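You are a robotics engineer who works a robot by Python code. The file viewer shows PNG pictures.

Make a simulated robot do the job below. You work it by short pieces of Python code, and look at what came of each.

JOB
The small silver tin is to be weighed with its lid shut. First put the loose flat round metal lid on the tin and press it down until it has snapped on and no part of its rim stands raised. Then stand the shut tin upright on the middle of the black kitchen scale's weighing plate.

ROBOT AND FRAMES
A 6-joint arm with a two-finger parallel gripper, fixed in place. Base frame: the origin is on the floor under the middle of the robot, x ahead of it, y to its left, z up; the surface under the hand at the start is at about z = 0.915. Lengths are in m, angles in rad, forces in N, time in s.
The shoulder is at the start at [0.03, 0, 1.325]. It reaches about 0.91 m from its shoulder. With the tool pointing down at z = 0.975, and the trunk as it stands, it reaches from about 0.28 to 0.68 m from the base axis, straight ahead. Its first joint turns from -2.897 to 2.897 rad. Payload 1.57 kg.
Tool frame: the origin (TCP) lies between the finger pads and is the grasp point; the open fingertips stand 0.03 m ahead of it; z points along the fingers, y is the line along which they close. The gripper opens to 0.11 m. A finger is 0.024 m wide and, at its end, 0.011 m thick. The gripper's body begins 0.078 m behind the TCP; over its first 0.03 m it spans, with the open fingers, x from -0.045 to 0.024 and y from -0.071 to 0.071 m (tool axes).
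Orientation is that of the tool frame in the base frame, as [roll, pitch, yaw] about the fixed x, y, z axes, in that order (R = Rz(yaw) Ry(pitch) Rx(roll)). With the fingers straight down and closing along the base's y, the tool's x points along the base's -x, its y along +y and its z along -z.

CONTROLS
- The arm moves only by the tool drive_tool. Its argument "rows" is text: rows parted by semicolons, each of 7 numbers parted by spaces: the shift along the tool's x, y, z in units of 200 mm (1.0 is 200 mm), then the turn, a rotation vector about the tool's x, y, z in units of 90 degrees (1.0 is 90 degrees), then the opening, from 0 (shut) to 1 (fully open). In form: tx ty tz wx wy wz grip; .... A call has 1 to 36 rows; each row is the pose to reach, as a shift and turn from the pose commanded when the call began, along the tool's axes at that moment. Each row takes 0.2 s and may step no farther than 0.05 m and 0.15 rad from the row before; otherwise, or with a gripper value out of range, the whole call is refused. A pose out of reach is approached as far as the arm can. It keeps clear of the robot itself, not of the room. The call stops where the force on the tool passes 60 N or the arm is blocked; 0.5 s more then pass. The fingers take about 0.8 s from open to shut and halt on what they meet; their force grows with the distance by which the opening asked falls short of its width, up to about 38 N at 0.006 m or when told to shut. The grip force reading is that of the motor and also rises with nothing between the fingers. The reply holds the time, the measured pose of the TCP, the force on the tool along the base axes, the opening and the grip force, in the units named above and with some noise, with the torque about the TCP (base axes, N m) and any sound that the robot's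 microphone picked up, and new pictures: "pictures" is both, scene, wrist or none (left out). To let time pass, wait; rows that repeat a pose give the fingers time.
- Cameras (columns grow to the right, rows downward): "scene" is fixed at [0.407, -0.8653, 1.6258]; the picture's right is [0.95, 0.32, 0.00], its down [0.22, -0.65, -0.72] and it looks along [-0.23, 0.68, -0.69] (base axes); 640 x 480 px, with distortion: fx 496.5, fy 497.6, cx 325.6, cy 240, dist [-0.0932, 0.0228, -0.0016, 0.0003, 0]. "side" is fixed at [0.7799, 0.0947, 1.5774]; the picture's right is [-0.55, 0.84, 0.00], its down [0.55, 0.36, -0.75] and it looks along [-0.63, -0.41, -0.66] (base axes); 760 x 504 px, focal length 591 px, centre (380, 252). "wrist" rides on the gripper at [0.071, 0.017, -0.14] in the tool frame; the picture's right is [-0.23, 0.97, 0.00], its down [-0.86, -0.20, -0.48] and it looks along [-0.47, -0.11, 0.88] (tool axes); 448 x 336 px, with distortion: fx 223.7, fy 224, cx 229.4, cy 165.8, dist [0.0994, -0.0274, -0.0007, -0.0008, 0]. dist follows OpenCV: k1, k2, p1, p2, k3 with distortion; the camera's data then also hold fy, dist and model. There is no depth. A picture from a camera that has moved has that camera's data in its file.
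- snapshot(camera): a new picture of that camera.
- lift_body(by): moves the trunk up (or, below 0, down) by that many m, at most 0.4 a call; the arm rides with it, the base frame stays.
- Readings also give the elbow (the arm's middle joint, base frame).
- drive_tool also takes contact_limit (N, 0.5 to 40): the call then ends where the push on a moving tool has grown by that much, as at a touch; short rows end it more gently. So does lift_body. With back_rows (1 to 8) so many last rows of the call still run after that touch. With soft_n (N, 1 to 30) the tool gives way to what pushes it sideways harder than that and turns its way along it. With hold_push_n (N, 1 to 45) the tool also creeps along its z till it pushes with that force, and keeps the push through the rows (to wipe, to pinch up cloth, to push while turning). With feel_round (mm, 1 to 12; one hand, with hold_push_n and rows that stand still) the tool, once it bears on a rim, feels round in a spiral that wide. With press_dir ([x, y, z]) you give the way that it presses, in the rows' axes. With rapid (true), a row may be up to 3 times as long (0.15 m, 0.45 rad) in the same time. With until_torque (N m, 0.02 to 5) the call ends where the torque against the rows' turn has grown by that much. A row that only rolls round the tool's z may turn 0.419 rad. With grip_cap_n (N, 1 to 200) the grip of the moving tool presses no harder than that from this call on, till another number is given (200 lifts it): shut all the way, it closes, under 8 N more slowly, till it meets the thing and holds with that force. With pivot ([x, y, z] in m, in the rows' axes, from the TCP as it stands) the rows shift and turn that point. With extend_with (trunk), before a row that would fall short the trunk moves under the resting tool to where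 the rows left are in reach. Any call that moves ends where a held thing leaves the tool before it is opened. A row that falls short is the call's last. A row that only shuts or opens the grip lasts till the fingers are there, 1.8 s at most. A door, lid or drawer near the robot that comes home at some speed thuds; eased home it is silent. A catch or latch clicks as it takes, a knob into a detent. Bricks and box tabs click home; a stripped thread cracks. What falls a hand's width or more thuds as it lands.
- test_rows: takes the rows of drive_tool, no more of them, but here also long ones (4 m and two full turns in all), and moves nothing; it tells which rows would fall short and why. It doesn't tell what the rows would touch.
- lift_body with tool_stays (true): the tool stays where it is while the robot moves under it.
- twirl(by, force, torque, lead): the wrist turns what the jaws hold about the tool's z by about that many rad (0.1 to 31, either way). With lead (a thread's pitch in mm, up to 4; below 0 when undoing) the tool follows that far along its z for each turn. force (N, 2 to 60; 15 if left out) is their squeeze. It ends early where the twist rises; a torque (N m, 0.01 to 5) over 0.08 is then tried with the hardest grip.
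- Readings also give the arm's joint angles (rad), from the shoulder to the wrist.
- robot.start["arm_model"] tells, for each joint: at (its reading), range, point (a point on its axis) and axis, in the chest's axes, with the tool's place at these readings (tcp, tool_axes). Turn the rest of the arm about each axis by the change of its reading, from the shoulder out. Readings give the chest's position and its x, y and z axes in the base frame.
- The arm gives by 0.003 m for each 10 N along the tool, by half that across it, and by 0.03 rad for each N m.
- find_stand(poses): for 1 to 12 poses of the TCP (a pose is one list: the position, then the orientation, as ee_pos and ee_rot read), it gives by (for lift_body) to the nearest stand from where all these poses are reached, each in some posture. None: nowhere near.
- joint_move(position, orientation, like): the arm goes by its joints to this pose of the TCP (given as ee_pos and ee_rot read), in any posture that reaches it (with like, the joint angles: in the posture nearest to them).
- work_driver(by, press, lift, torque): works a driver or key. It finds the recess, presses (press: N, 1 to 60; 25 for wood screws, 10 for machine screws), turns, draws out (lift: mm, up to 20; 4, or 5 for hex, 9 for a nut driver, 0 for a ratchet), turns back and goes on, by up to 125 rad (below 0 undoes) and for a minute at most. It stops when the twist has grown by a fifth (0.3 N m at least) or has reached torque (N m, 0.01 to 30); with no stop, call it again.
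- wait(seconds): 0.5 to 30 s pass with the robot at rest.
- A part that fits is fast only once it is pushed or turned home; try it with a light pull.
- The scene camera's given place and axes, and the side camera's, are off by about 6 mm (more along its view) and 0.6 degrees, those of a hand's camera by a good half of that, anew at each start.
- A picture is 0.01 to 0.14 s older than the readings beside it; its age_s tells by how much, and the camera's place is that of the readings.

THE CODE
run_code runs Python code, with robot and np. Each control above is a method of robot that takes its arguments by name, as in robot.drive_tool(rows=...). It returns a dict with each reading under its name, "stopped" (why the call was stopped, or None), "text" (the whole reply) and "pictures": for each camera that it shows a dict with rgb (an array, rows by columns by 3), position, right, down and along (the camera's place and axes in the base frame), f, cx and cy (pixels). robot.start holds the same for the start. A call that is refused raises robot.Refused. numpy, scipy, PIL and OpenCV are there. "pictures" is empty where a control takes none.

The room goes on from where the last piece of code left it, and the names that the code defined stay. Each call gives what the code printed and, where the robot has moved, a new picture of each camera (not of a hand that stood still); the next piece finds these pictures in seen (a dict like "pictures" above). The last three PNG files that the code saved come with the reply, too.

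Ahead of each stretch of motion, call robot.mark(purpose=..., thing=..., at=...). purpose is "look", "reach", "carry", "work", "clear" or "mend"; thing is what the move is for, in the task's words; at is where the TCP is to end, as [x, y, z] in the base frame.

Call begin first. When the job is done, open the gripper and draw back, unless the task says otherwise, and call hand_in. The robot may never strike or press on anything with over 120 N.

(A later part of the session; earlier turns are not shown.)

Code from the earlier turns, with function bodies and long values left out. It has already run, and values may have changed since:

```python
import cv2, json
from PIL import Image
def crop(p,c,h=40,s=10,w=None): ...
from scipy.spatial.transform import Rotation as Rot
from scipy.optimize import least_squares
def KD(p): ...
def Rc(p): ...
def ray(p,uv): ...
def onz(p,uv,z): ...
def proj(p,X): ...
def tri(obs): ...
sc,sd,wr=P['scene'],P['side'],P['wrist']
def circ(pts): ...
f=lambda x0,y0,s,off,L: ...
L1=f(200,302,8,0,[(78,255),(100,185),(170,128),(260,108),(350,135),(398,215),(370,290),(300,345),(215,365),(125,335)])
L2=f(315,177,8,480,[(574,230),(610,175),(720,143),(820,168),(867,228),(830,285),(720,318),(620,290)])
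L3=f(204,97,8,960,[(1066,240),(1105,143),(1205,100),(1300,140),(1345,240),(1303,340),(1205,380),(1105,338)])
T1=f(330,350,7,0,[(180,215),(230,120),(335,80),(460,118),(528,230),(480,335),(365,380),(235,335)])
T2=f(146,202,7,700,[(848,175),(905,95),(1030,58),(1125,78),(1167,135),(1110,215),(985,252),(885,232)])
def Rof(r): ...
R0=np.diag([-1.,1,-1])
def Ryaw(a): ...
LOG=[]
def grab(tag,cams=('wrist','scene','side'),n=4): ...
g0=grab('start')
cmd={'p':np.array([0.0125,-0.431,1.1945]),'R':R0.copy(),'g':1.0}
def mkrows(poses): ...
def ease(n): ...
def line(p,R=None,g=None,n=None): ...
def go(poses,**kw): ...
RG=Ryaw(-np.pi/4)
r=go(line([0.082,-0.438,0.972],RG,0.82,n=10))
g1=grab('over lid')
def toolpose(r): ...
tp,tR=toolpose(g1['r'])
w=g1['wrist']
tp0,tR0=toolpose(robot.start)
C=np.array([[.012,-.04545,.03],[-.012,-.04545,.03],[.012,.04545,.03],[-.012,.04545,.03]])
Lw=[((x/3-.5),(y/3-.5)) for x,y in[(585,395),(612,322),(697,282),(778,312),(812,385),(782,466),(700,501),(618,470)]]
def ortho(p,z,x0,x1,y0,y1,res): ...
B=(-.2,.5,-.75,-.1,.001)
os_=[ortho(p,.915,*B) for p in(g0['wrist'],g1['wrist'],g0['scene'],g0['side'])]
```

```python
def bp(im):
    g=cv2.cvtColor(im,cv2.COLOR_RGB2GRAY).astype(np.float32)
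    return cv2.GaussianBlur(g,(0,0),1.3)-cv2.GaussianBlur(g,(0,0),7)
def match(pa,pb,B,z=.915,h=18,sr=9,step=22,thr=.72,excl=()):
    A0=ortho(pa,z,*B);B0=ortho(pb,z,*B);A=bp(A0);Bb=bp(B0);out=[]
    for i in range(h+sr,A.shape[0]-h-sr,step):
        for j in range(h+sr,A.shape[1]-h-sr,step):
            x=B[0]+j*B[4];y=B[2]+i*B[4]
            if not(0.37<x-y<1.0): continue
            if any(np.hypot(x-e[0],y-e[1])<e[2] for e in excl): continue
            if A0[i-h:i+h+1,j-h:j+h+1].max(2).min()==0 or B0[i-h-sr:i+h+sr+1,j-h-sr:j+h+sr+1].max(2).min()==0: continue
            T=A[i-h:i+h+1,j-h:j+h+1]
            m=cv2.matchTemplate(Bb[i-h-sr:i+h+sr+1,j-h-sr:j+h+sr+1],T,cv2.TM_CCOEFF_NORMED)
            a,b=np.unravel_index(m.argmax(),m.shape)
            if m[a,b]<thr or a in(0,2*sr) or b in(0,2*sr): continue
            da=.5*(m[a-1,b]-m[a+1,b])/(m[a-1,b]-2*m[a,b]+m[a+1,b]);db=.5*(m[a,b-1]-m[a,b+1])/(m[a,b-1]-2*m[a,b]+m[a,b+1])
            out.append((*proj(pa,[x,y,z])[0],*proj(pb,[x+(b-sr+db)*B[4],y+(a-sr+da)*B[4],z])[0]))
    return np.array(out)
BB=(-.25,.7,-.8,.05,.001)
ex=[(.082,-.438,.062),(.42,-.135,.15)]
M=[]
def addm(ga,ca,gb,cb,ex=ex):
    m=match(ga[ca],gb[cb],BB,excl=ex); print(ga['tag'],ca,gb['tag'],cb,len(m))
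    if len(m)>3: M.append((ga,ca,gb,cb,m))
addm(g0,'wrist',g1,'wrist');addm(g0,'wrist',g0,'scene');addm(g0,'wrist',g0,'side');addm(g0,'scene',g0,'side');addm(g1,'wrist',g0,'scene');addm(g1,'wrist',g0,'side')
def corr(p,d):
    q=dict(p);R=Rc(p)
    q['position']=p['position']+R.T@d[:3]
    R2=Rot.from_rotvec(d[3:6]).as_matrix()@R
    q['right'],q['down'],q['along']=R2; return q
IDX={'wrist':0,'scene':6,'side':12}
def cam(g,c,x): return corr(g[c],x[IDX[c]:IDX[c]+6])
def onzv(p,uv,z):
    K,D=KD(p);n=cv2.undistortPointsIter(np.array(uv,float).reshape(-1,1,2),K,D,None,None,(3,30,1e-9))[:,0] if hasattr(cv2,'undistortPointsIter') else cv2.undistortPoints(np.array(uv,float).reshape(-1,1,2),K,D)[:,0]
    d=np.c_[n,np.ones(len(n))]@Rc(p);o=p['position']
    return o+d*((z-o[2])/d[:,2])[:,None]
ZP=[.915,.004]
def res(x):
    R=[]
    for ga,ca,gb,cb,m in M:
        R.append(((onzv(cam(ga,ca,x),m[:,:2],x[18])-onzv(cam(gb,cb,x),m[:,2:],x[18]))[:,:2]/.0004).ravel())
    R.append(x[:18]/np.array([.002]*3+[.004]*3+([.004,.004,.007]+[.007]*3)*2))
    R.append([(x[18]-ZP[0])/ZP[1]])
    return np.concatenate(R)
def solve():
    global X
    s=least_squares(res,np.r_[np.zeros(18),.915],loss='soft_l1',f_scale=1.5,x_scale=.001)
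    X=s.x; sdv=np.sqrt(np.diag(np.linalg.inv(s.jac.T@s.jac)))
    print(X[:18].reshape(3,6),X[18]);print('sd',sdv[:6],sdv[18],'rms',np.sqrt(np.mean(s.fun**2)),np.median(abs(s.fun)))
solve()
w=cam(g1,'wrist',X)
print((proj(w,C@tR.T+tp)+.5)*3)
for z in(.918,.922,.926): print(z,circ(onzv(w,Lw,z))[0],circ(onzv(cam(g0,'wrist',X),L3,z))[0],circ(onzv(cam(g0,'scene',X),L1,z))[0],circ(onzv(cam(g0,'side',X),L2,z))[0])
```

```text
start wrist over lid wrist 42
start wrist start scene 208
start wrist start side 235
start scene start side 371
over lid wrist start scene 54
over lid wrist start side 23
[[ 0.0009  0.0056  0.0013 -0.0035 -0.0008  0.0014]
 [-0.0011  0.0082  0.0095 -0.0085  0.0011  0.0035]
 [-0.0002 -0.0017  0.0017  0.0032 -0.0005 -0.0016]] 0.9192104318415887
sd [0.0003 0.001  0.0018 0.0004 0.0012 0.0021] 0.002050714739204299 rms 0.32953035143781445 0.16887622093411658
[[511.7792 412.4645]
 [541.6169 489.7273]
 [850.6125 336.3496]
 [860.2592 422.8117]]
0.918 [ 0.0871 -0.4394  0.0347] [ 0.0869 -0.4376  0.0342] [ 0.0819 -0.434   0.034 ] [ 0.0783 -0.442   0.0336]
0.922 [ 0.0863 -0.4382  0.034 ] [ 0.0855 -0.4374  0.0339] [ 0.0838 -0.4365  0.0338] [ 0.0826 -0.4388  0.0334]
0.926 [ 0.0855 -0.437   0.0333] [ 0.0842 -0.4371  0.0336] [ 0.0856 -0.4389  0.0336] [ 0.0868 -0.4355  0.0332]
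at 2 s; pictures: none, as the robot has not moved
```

```python
LX=np.array([0.0855,-0.4373])
robot.mark(purpose='reach',thing='flat round metal lid',at=[*LX,0.948])
zs=[.9685,.9640,.9595,.956,.9535]+list(np.arange(.952,.9395,-.0012))
ps=[]
for i,z in enumerate(zs):
    s=min(1,(i+1)/3); ps.append((np.r_[cmd['p'][:2]+s*(LX-cmd['p'][:2]),z],RG,.82))
r=go(ps,contact_limit=3)
g2=grab('at lid'); g2['r']=r
Image.fromarray(cv2.resize(g2['wrist']['rgb'],None,fx=3,fy=3,interpolation=cv2.INTER_CUBIC)).save('w.png')
Image.fromarray(np.hstack([crop(g2['scene'],(228,315),50,7),crop(g2['side'],(345,190),50,7)])).save('f.png')
```

```text
time: 6.0
ee_pos: [0.0834, -0.4379, 0.9458]
ee_rot: [3.141, -0.004, 2.357]
contact_force: [0.6, 0.0, 1.0]
torque: [0.03, -0.01, 0.0]
width: 0.0909
grasp_force: 0.1
joint angles: [1.443, 1.007, 0.0, 1.822, -0.101, 0.365, -0.744]
elbow: [0.0658, -0.3083, 1.476]
joints allow a turn about the tool's z of: [3.665, -2.269]
trunk travel left (down, up): [-0.319, 0.271]
chest position: [0.0004, -0.0002, 1.326]
chest axes: [[1.0, 0.0, 0.0], [0.0, 1.0, -0.0001], [0.0, 0.0001, 1.0]]
stopped in row 15: the force on the tool changed by as much as was asked; the commanded pose now lies on the row's line, as far along as the tool got
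STOPPED stopped in row 15: the force on the tool changed by as much as was asked; the commanded pose now lies on the row's line, as far along as the tool got
at 6 s; pictures: scene, wrist, side, w.png, f.png
```

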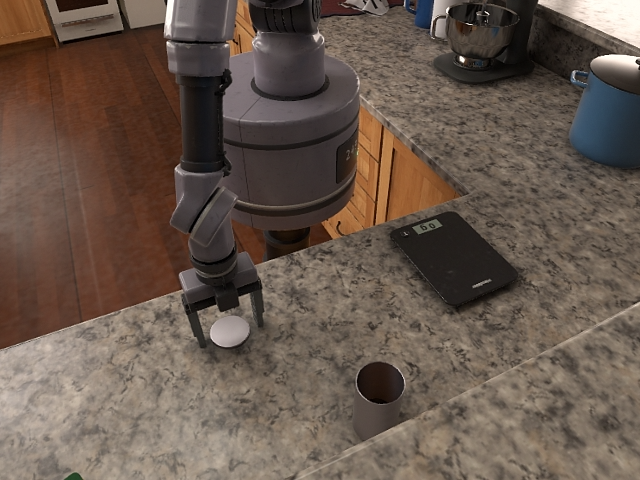

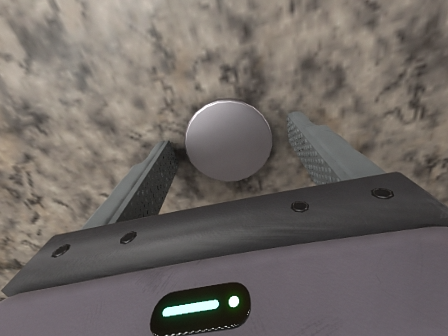

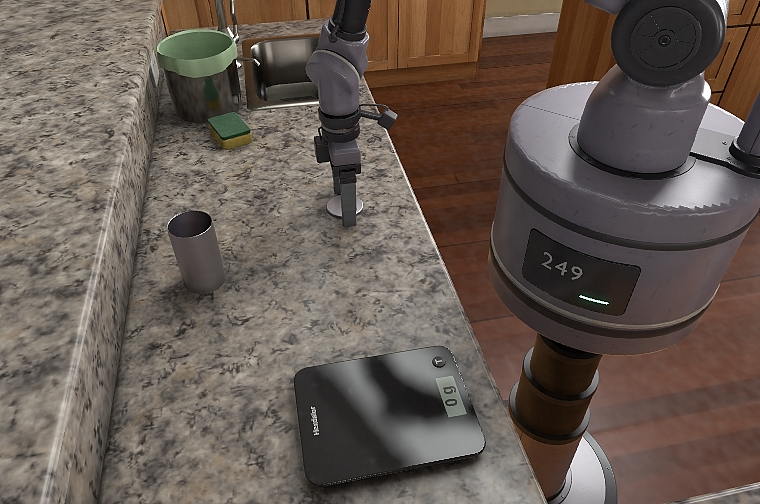

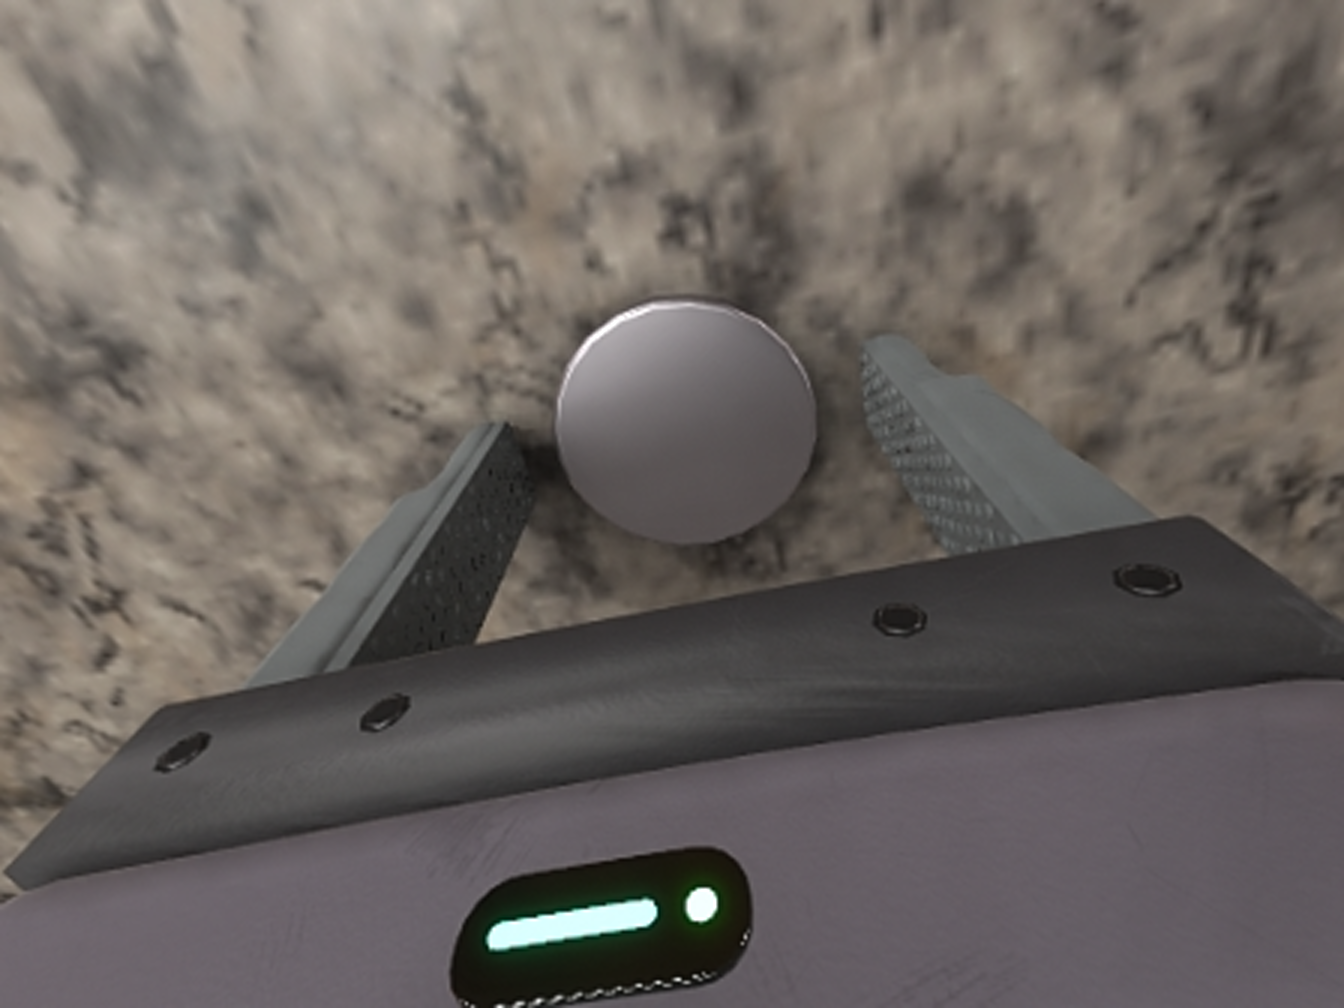

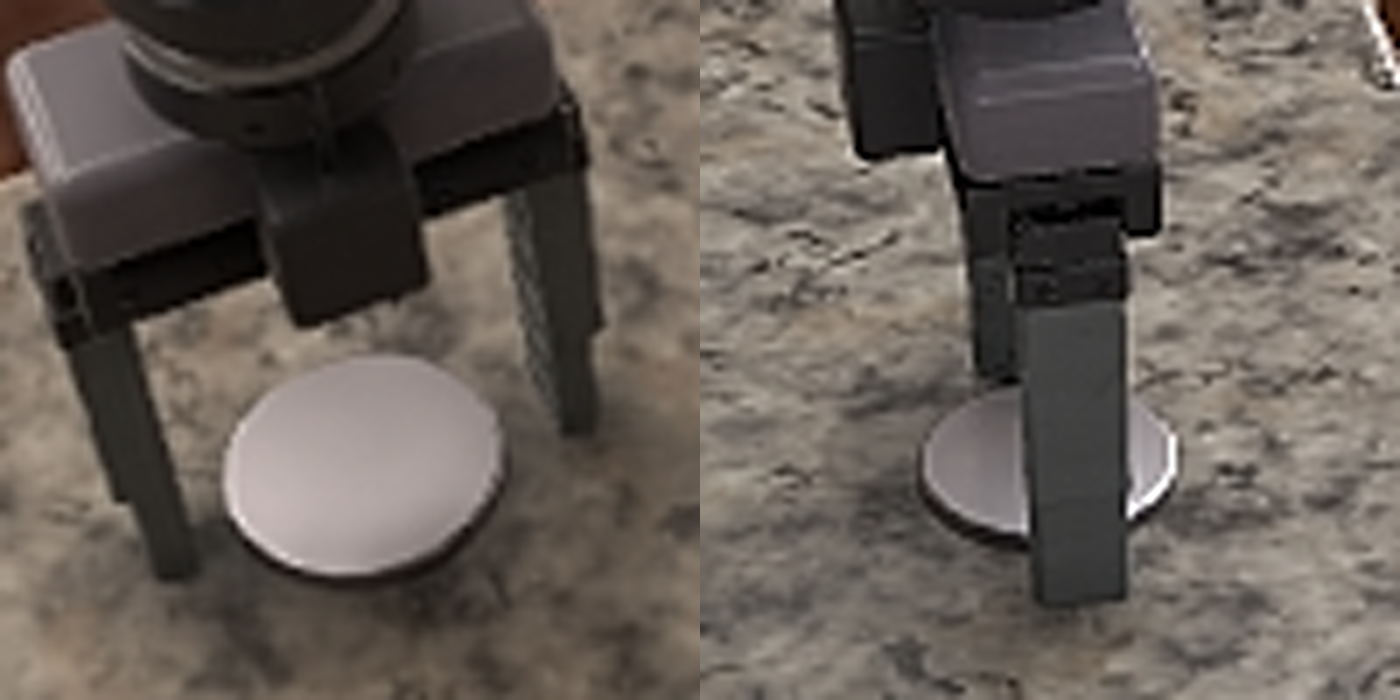

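```python
cmd['p']=np.array([*LX,0.9458])
ZP[:]=[.916,.0007]
addm(g2,'wrist',g1,'wrist');addm(g2,'wrist',g0,'wrist');addm(g2,'wrist',g0,'scene')
solve()
# camera-in-tool (nominal) from readings
def camtool(gs):
    ts=[];Rs=[]
    for g in gs:
        tp,tR=toolpose(g['r']);w=g['wrist']
        ts.append(tR.T@(w['position']-tp));Rs.append(Rc(w)@tR)
    print(np.array(ts))
    return np.mean(ts,0),Rot.from_matrix(Rs).mean().as_matrix()
g0['r']=robot.start
CT=camtool([g0,g1,g2])
def tool_from_cam(g):
    w=g['wrist'];R=Rc(w).T@CT[1];return w['position']-R@CT[0],R
Lw2=[((x/3-.5),(y/3-.5)) for x,y in[(556,425),(588,340),(680,299),(775,330),(817,415),(782,503),(690,544),(598,508)]]
for z in(.921,.923,.925): print(z,circ(onzv(cam(g2,'wrist',X),Lw2,z))[0],circ(onzv(cam(g1,'wrist',X),Lw,z))[0],circ(onzv(cam(g0,'wrist',X),L3,z))[0],circ(onzv(cam(g0,'scene',X),L1,z))[0],circ(onzv(cam(g0,'side',X),L2,z))[0])
print(tool_from_cam(g2))
for z in(1.028,1.031,1.034): print(z,circ(onzv(cam(g0,'scene',X),T1,z))[0],circ(onzv(cam(g0,'side',X),T2,z))[0])
```

```text
at lid wrist over lid wrist 38
at lid wrist start wrist 36
at lid wrist start scene 36
[[ 0.0004  0.0043  0.0035 -0.0029 -0.0013 -0.0003]
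 [-0.0016  0.0104  0.0108 -0.0084  0.0001  0.0024]
 [-0.0019  0.0004  0.0031  0.0032 -0.0019 -0.0025]] 0.9165597356715209
sd [0.0003 0.0005 0.0007 0.0004 0.0012 0.0021] 0.0008116507541356101 rms 1.0222454359711264 0.19858562331108096
[[ 0.0703  0.0164 -0.1399]
 [ 0.0714  0.0167 -0.1393]
 [ 0.0692  0.0197 -0.1386]]
0.921 [ 0.087  -0.4376  0.0338] [ 0.0857 -0.4379  0.0337] [ 0.0851 -0.4375  0.0338] [ 0.0847 -0.4377  0.0337] [ 0.0845 -0.4376  0.0333]
0.923 [ 0.0866 -0.4369  0.0334] [ 0.0853 -0.4373  0.0334] [ 0.0845 -0.4374  0.0336] [ 0.0856 -0.4389  0.0336] [ 0.0866 -0.436   0.0332]
0.925 [ 0.0861 -0.4362  0.0329] [ 0.0848 -0.4367  0.033 ] [ 0.0838 -0.4373  0.0335] [ 0.0866 -0.4401  0.0335] [ 0.0887 -0.4344  0.0331]
(array([ 0.0857, -0.4372,  0.9452]), array([[-0.7076,  0.7066, -0.0022],
       [ 0.7066,  0.7076,  0.003 ],
       [ 0.0036,  0.0006, -1.    ]]))
1.028 [ 0.3612 -0.5134  0.0325] [ 0.3594 -0.5173  0.0329]
1.031 [ 0.3614 -0.5152  0.0323] [ 0.3617 -0.514   0.0327]
1.034 [ 0.3616 -0.517   0.0321] [ 0.364  -0.5106  0.0325]
at 6 s; pictures: none, as the robot has not moved
```

```python
robot.mark(purpose='reach',thing='flat round metal lid',at=[*LX,0.9463])
p=np.array([*LX,0.9463])
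r=go([(p,RG,.75),(p,RG,0.0)],grip_cap_n=30)
g3=grab('lid gripped'); g3['r']=r
print(tool_from_cam(g3))
Image.fromarray(cv2.resize(g3['wrist']['rgb'],None,fx=3,fy=3,interpolation=cv2.INTER_CUBIC)).save('w.png')
Image.fromarray(np.hstack([crop(g3['scene'],(228,315),50,7),crop(g3['side'],(345,190),50,7)])).save('f.png')
```

```text
time: 7.2
ee_pos: [0.0837, -0.4378, 0.946]
ee_rot: [3.139, -0.004, 2.357]
contact_force: [-0.3, -0.3, -0.5]
torque: [0.01, -0.01, 0.02]
width: 0.0677
grasp_force: 27.0
joint angles: [1.443, 1.007, 0.0, 1.822, -0.096, 0.367, -0.75]
elbow: [0.0658, -0.3083, 1.476]
joints allow a turn about the tool's z of: [3.665, -2.269]
trunk travel left (down, up): [-0.319, 0.271]
chest position: [0.0004, -0.0003, 1.326]
chest axes: [[1.0, 0.0, 0.0], [0.0, 1.0, 0.0], [0.0, 0.0, 1.0]]
(array([ 0.0859, -0.4371,  0.9454]), array([[-0.7078,  0.7064, -0.0007],
       [ 0.7064,  0.7078,  0.0041],
       [ 0.0034,  0.0024, -1.    ]]))
at 7 s; pictures: scene, wrist, side, w.png, f.png
```

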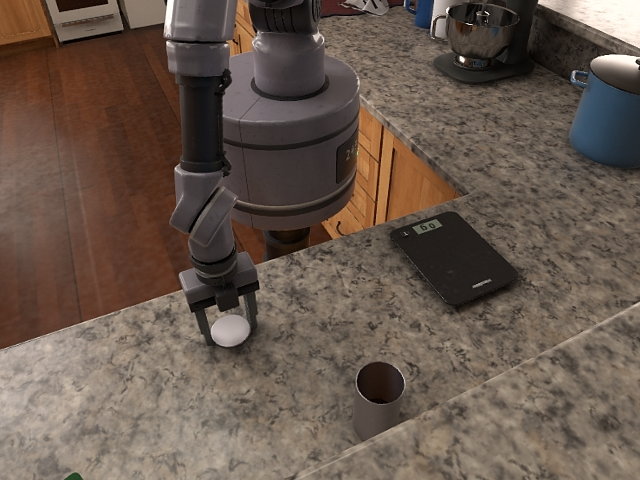

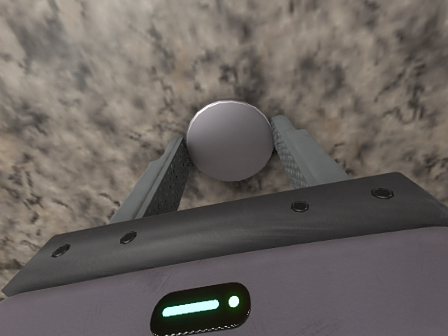

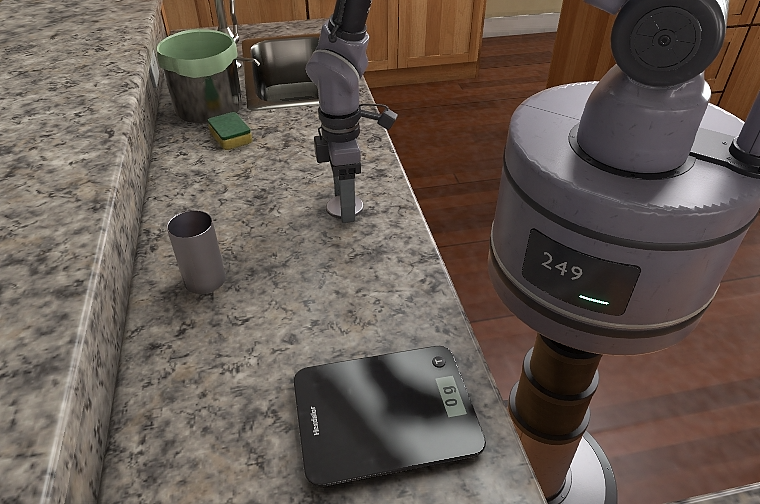

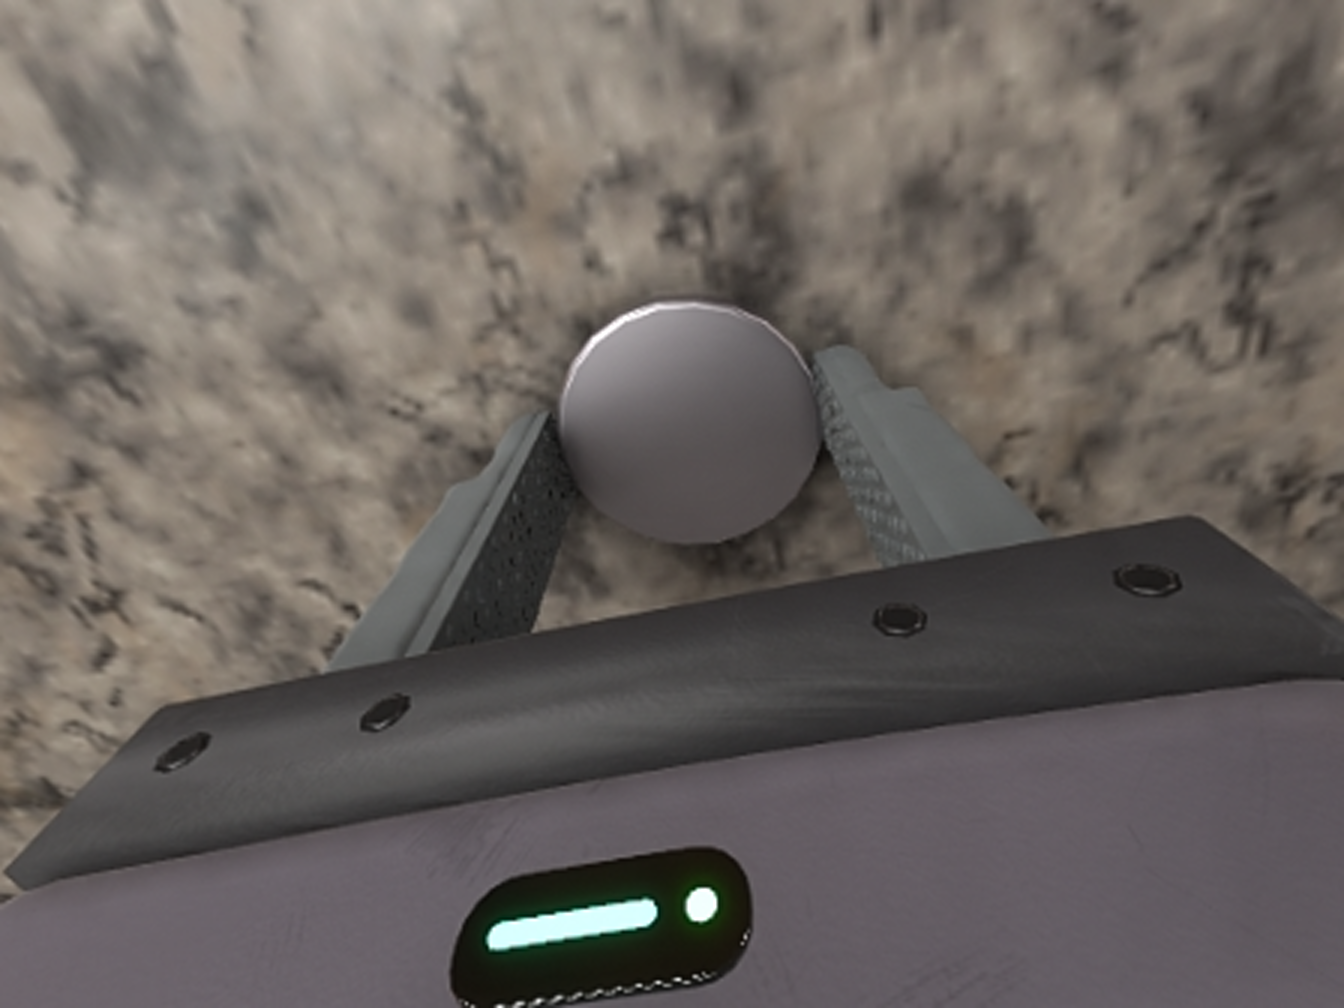

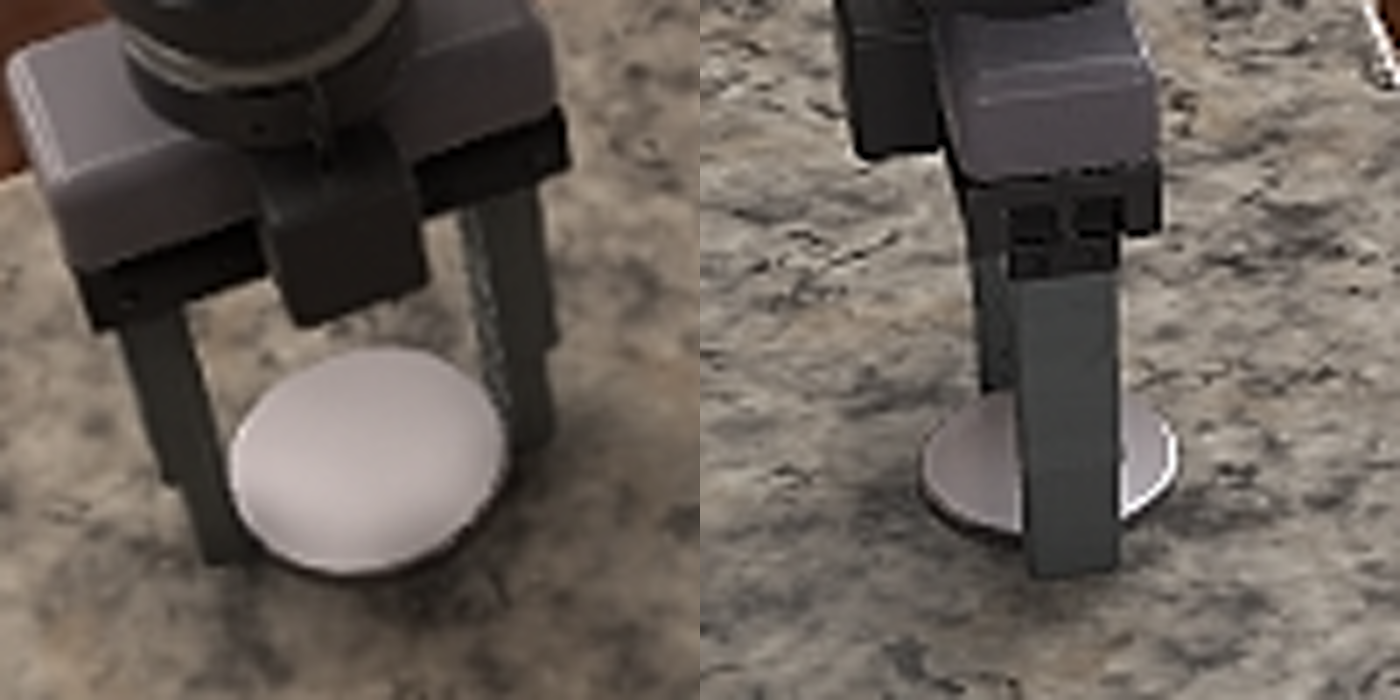

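```python
def bez(P1,P2,P3,n,R=None,g=None):
    P0=cmd['p'];P1,P2,P3=map(np.array,(P1,P2,P3))
    R=cmd['R'] if R is None else R; g=cmd['g'] if g is None else g
    t=np.linspace(0,1,400)[:,None];c=(1-t)**3*P0+3*(1-t)**2*t*P1+3*(1-t)*t**2*P2+t**3*P3
    L=np.r_[0,np.cumsum(np.linalg.norm(np.diff(c,axis=0),axis=1))]
    w=Rot.from_matrix(cmd['R'].T@R).as_rotvec()
    return [(np.array([np.interp(s*L[-1],L,c[:,k]) for k in range(3)]),cmd['R']@Rot.from_rotvec(s*w).as_matrix(),cmd['g']+s*(g-cmd['g'])) for s in ease(n)]
TX=np.array([0.3615,-0.5145])
ps=bez([*LX,1.10],[0.31,-0.50,1.16],[*TX,1.09],15)
for p,_,_ in ps: print(p, round(np.linalg.norm(p[:2]-TX),3))
robot.mark(purpose='carry',thing='flat round metal lid',at=[*TX,1.06])
r=go(ps)
g4=grab('over tin'); g4['r']=r
print(tool_from_cam(g4))
def show(g,c1=(380,365),c2=(192,222),h=50):
    Image.fromarray(cv2.resize(g['wrist']['rgb'],None,fx=3,fy=3,interpolation=cv2.INTER_CUBIC)).save('w.png')
    Image.fromarray(np.hstack([crop(g['scene'],c1,h,350//h),crop(g['side'],c2,h,350//h)])).save('f.png')
show(g4)
```

```text
[ 0.0856 -0.4373  0.9505] 0.287
[ 0.0864 -0.4376  0.9629] 0.286
[ 0.0899 -0.4385  0.9827] 0.282
[ 0.0988 -0.441   1.0079] 0.273
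[ 0.1152 -0.4456  1.0356] 0.256
[ 0.1396 -0.4524  1.0622] 0.23
[ 0.1704 -0.461   1.085 ] 0.198
[ 0.2053 -0.4708  1.1025] 0.162
[ 0.2416 -0.4809  1.1138] 0.125
[ 0.2766 -0.4907  1.1188] 0.088
[ 0.3079 -0.4995  1.1175] 0.056
[ 0.333  -0.5065  1.111 ] 0.03
[ 0.35   -0.5113  1.1015] 0.012
[ 0.3589 -0.5138  1.0932] 0.003
[ 0.3615 -0.5145  1.09  ] 0.0
time: 10.6
ee_pos: [0.3624, -0.5133, 1.0889]
ee_rot: [3.14, 0.0, 2.357]
contact_force: [1.2, 0.1, 1.1]
torque: [0.03, -0.01, -0.01]
width: 0.0677
grasp_force: 27.8
joint angles: [1.0, 1.073, 0.0, 1.016, -0.34, 1.237, -0.559]
elbow: [0.2006, -0.2697, 1.4565]
joints allow a turn about the tool's z of: [3.491, -2.443]
trunk travel left (down, up): [-0.319, 0.271]
chest position: [0.0003, -0.0001, 1.326]
chest axes: [[1.0, 0.0, 0.0001], [0.0, 1.0, -0.0001], [-0.0001, 0.0001, 1.0]]
(array([ 0.3601, -0.5142,  1.09  ]), array([[-0.7067,  0.7075,  0.0028],
       [ 0.7075,  0.7067,  0.002 ],
       [-0.0006,  0.0034, -1.    ]]))
at 11 s; pictures: scene, wrist, side, w.png, f.png
```

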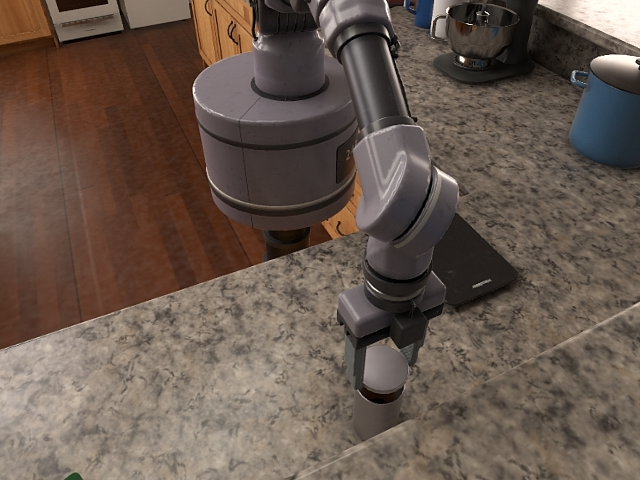

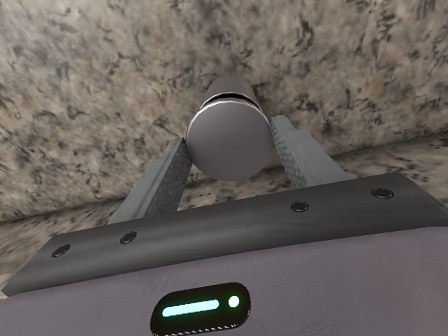

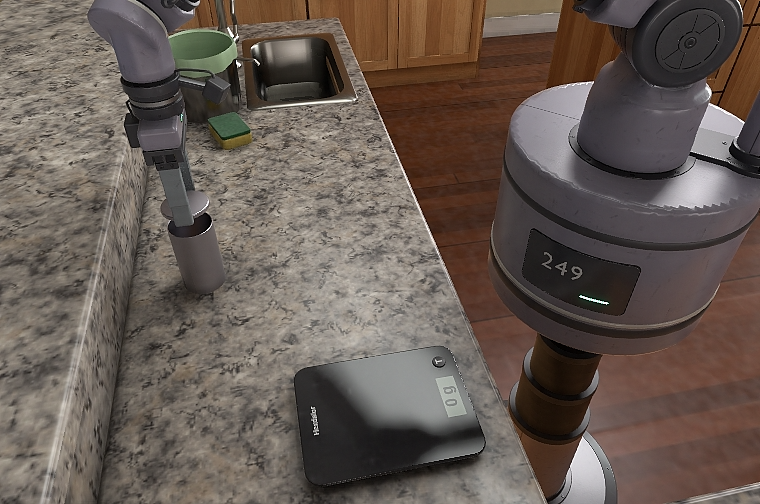

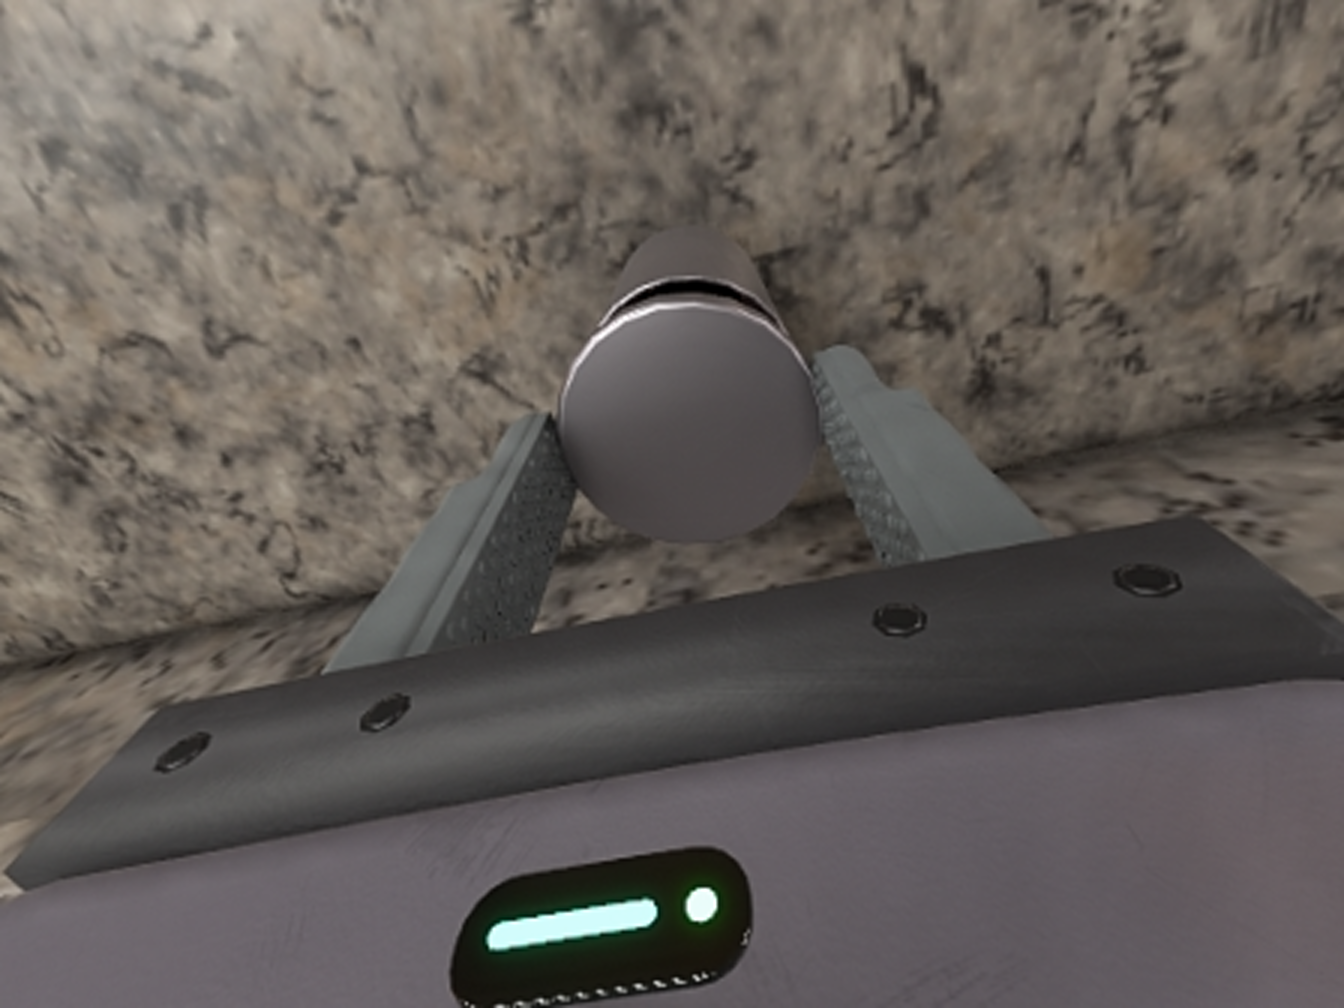

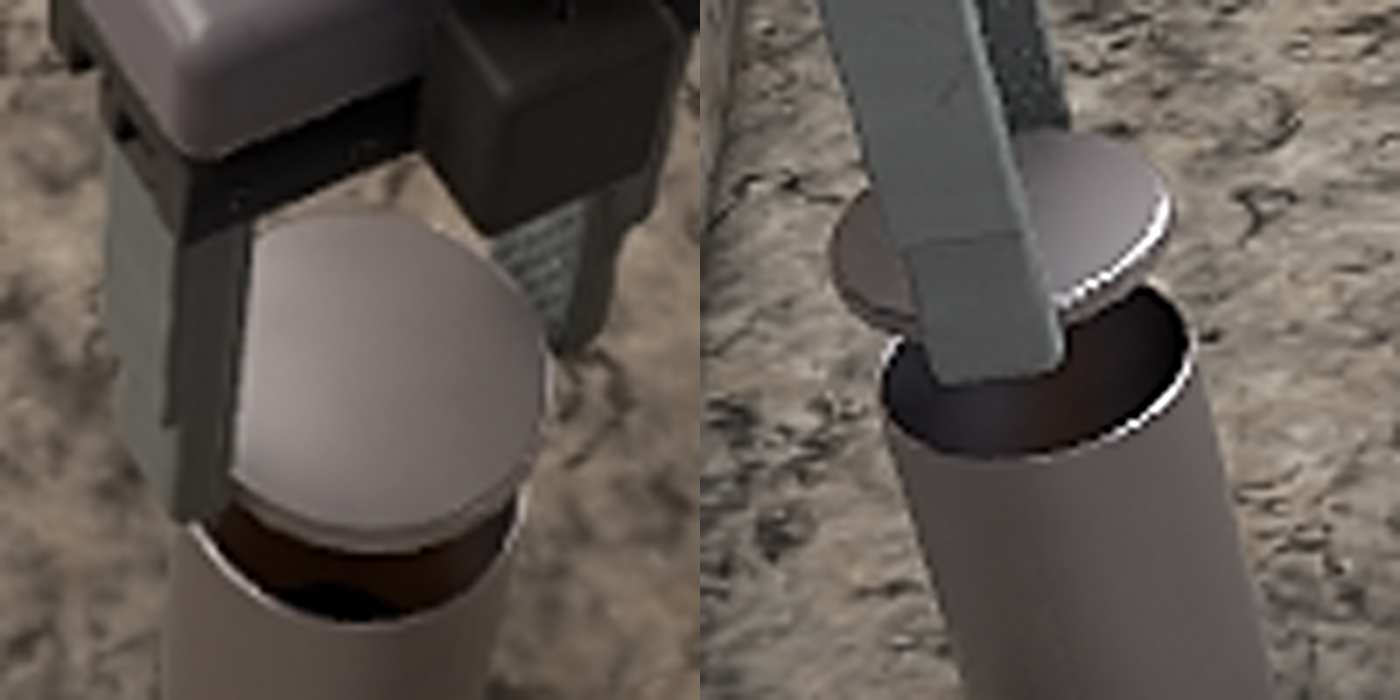

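```python
ex2=ex+[(.3615,-.5145,.06)]
addm(g4,'wrist',g0,'scene',ex2);addm(g4,'wrist',g0,'side',ex2)
WG=[g0,g1,g2,g4]
def cam(g,c,x):
    d=x[IDX[c]:IDX[c]+6].copy()
    if c=='wrist':
        for i,h in enumerate(WG):
            if h is g and len(x)>=25+6*i: d=d+x[19+6*i:25+6*i]
    return corr(g[c],d)
def res2(x): return np.r_[res(x),x[19:]/np.tile([.0008]*3+[.002]*3,len(WG))]
def solve():
    global X
    s=least_squares(res2,np.r_[np.zeros(18),.915,np.zeros(6*len(WG))],loss='soft_l1',f_scale=1.5,x_scale=.001)
    X=s.x
    print(X[:18].reshape(3,6),X[18]);print(X[19:].reshape(-1,6),np.median(abs(s.fun)))
solve()
for z in(1.028,1.031,1.034): print(z,circ(onzv(cam(g0,'scene',X),T1,z))[0],circ(onzv(cam(g0,'side',X),T2,z))[0])
Image.fromarray(crop(g4['wrist'],(230,128),60,10)).save('w.png')
Image.fromarray(crop(g4['scene'],(382,376),36,16)).save('a.png')
Image.fromarray(crop(g4['side'],(188,214),36,16)).save('b.png')
```

```text
over tin wrist start scene 60
over tin wrist start side 61
[[ 0.0003  0.0038  0.0033 -0.0045 -0.0015  0.0029]
 [-0.0006  0.0097  0.0101 -0.0085  0.0014  0.0039]
 [ 0.0008  0.0007  0.0016  0.0032 -0.     -0.0013]] 0.916304529351788
[[ 0.0008  0.0005 -0.0004  0.0006  0.0006 -0.0012]
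 [ 0.0005  0.0005 -0.     -0.0005 -0.0003  0.0003]
 [-0.0011 -0.0005 -0.0001  0.0002 -0.0013  0.0004]
 [-0.0002 -0.0001  0.0011 -0.0013  0.0006  0.0011]] 0.15563386722317052
1.028 [ 0.3615 -0.5126  0.0325] [ 0.3597 -0.5164  0.0329]
1.031 [ 0.3617 -0.5144  0.0324] [ 0.362  -0.513   0.0327]
1.034 [ 0.3619 -0.5162  0.0322] [ 0.3643 -0.5097  0.0325]
at 11 s; pictures: w.png, a.png, b.png
```

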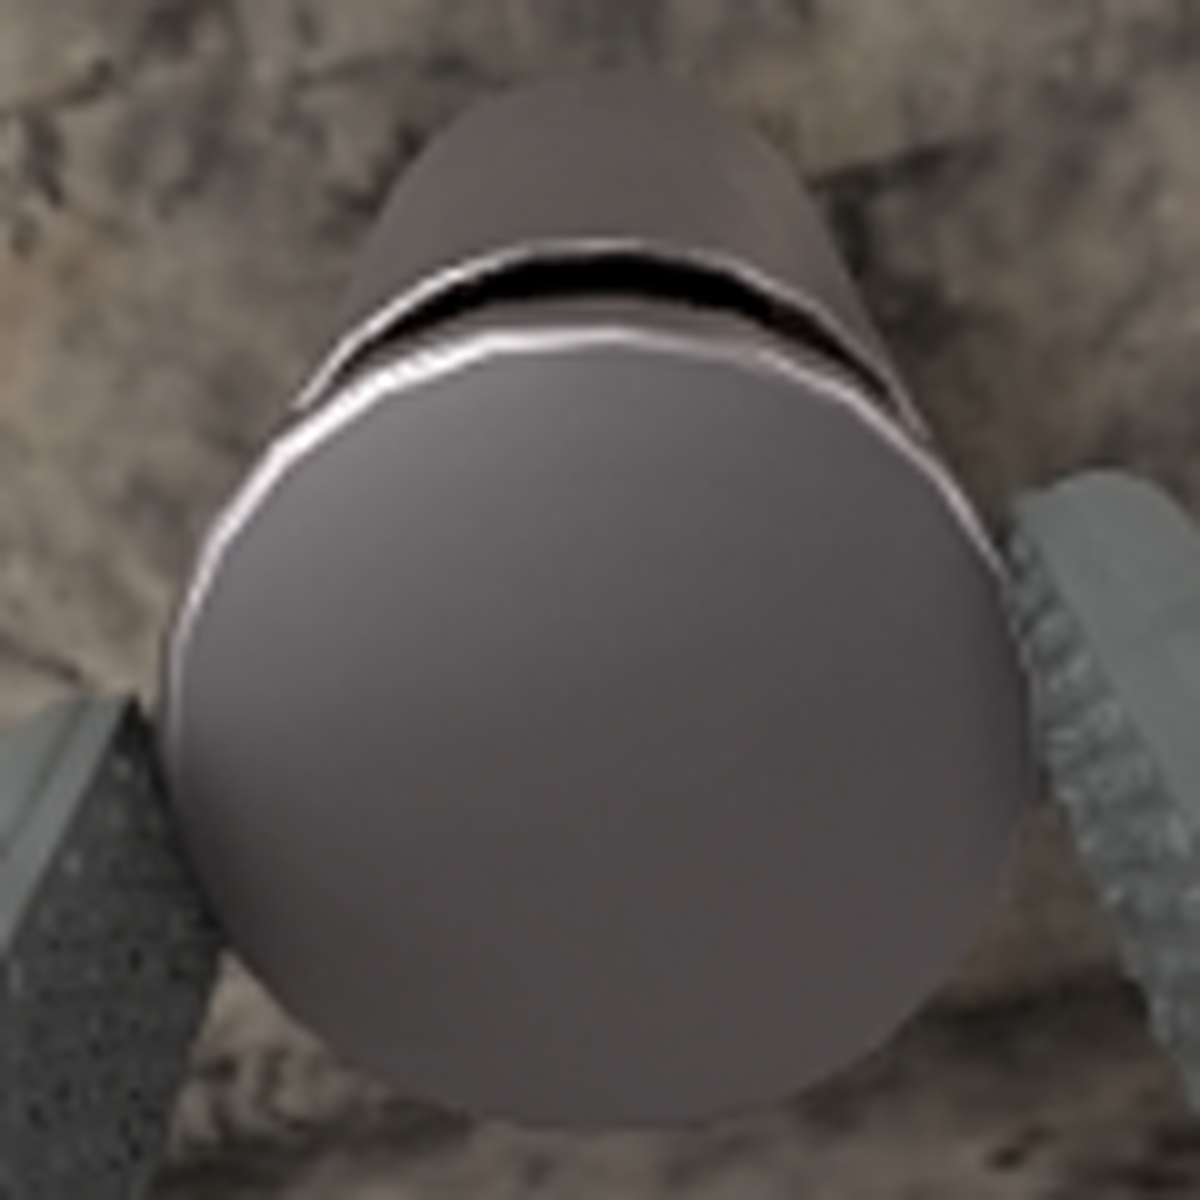

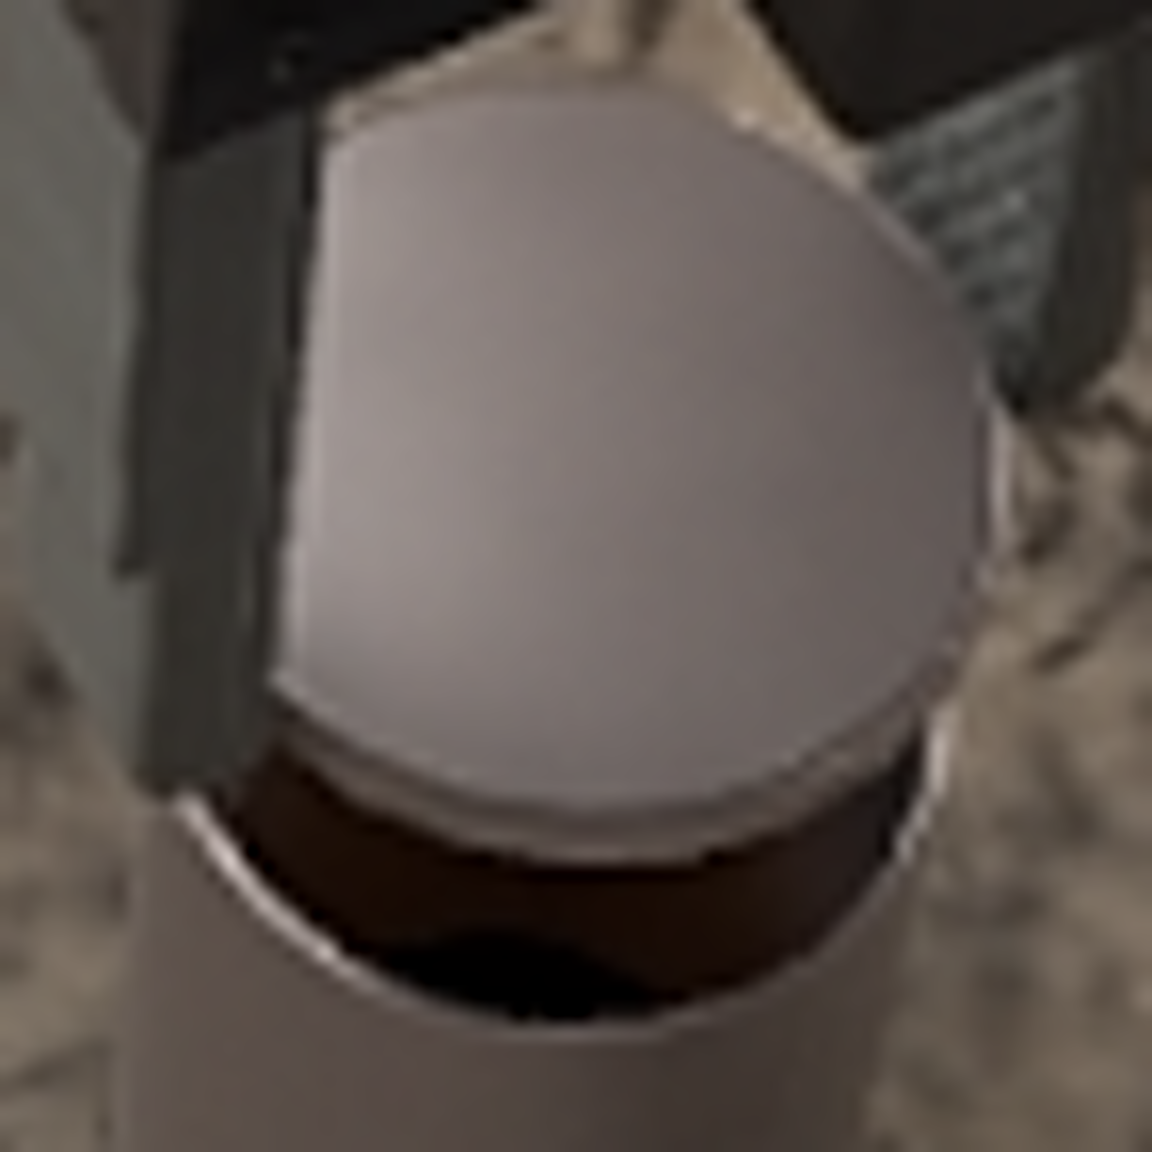

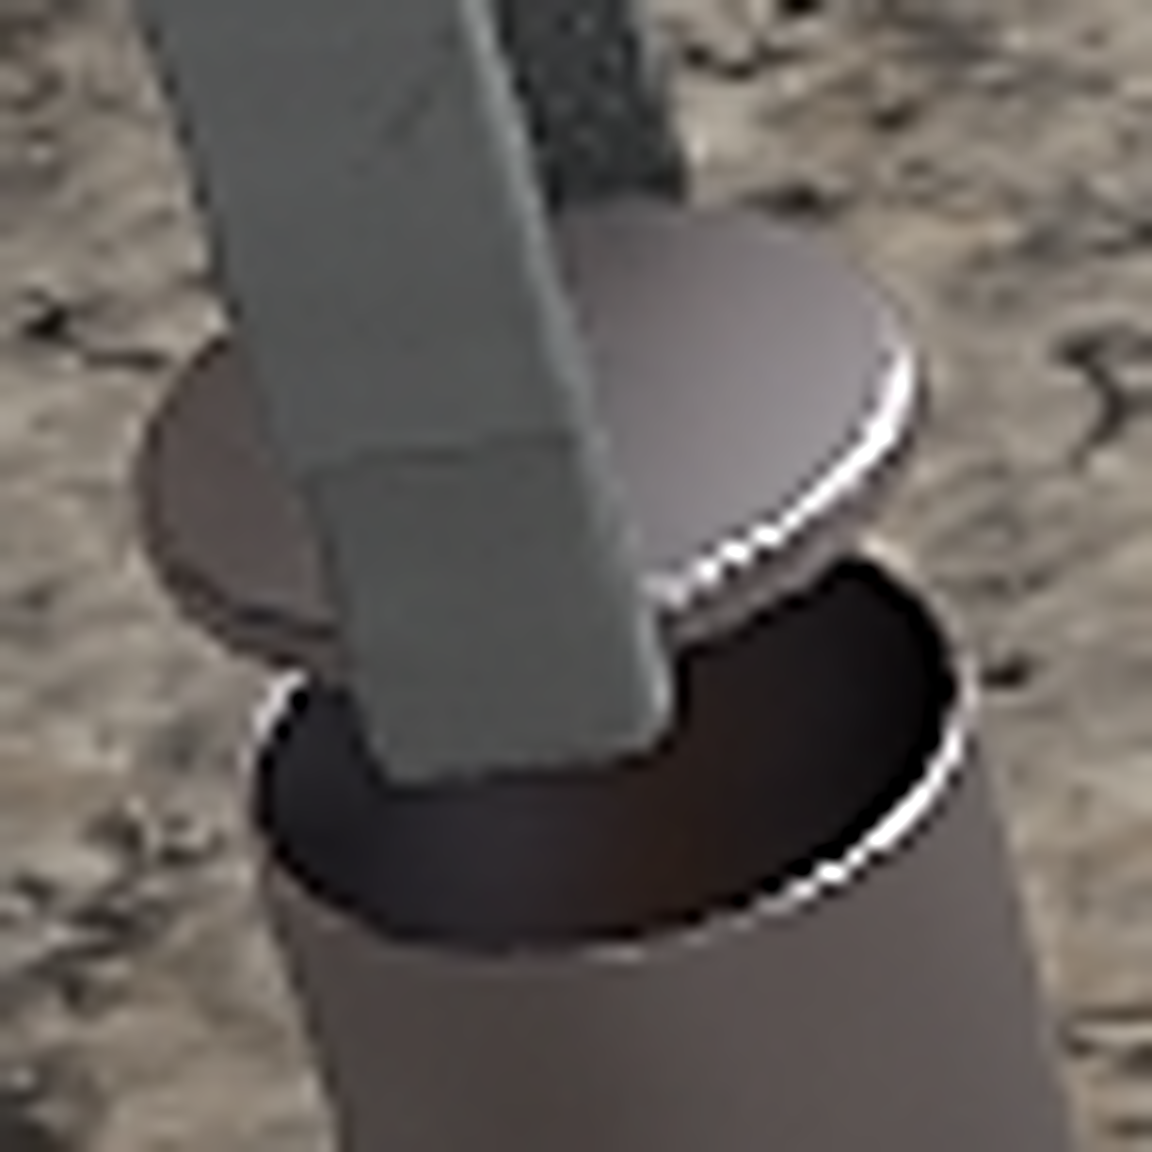

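```python
cw,cs,cd=[cam(g4,c,X) for c in('wrist','scene','side')]
lw=f(170,68,10,0,[(165,720),(205,545),(272,447),(375,375),(490,335),(620,328),(760,350),(860,398),(940,465),(1005,570),(1032,700),(1010,860),(940,985),(800,1090),(620,1135),(430,1105),(300,1025),(215,920)])
ls=f(346,340,16,0,[(335,145),(440,98),(590,80),(740,128),(860,195),(955,295),(1012,450),(990,590),(905,705),(770,785),(600,815),(430,785),(300,712)])
ld=f(152,178,16,0,[(560,208),(650,195),(780,220),(870,280),(922,380),(880,470),(780,545),(680,602),(320,630),(210,595),(140,490),(170,395),(225,340)])
tw=f(170,68,10,0,[(305,398),(370,328),(455,275),(530,250),(610,243),(720,258),(810,305),(880,372),(920,432)])
ts=f(346,340,16,0,[(185,805),(255,895),(330,960),(440,1015),(570,1035),(700,1015),(820,950),(905,850),(942,740)])+T1[1:4]
td=f(152,178,16,0,[(290,685),(250,790),(290,880),(400,940),(520,955),(630,950),(780,905),(870,843),(950,750),(968,680),(930,590),(870,548)])+T2[1:3]
def fit3(obs,q0,tilt=False):
    def fn(q):
        n=np.array([q[4],q[5],1.]) if tilt else np.array([0,0,1.]);out=[]
        for c,L in obs:
            o=c['position'];d=onzv(c,L,0)-o
            t=((q[:3]-o)@n)/(d@n);Pp=o+d*t[:,None]
            out.append((np.linalg.norm(Pp-q[:3],axis=1)-q[3])*(2 if c['f']<300 else 1))
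        return np.concatenate(out)
    s=least_squares(fn,list(q0)+([0,0] if tilt else []),loss='soft_l1',f_scale=.0005)
    return s.x,round(float(np.std(s.fun)),5)
print('lid',fit3([(cw,lw),(cs,ls),(cd,ld)],[*TX,1.068,.034]))
print('lid tilt',fit3([(cw,lw),(cs,ls),(cd,ld)],[*TX,1.068,.034],True))
print('lid ext',fit3([(cs,ls),(cd,ld)],[*TX,1.068,.034]))
print('tin',fit3([(cw,tw),(cs,ts),(cd,td)],[*TX,1.03,.032]))
print('tin ext',fit3([(cs,ts),(cd,td)],[*TX,1.03,.032]))
bw=f(170,68,10,0,[(380,360),(460,318),(540,298),(620,294),(720,308),(800,342),(870,395)])
bs=f(346,340,16,0,[(320,770),(420,825),(530,855),(630,862),(740,838),(850,780),(915,715)])
bd=f(152,178,16,0,[(200,628),(260,662),(330,682),(700,640),(790,595),(850,545),(900,470)])
print('collar',fit3([(cw,bw),(cs,bs),(cd,bd)],[*TX,1.06,.032]))
```

```text
lid (array([ 0.3614, -0.514 ,  1.0662,  0.0336]), 0.00062)
lid tilt (array([ 0.3613, -0.514 ,  1.0662,  0.0337, -0.0083, -0.0047]), 0.00061)
lid ext (array([ 0.3608, -0.5139,  1.0659,  0.0337]), 0.00061)
tin (array([ 0.3616, -0.514 ,  1.0304,  0.0324]), 0.00044)
tin ext (array([ 0.3612, -0.5141,  1.0303,  0.0325]), 0.00038)
collar (array([ 0.3609, -0.5144,  1.0616,  0.0343]), 0.00055)
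at 11 s; pictures: none, as the robot has not moved
```

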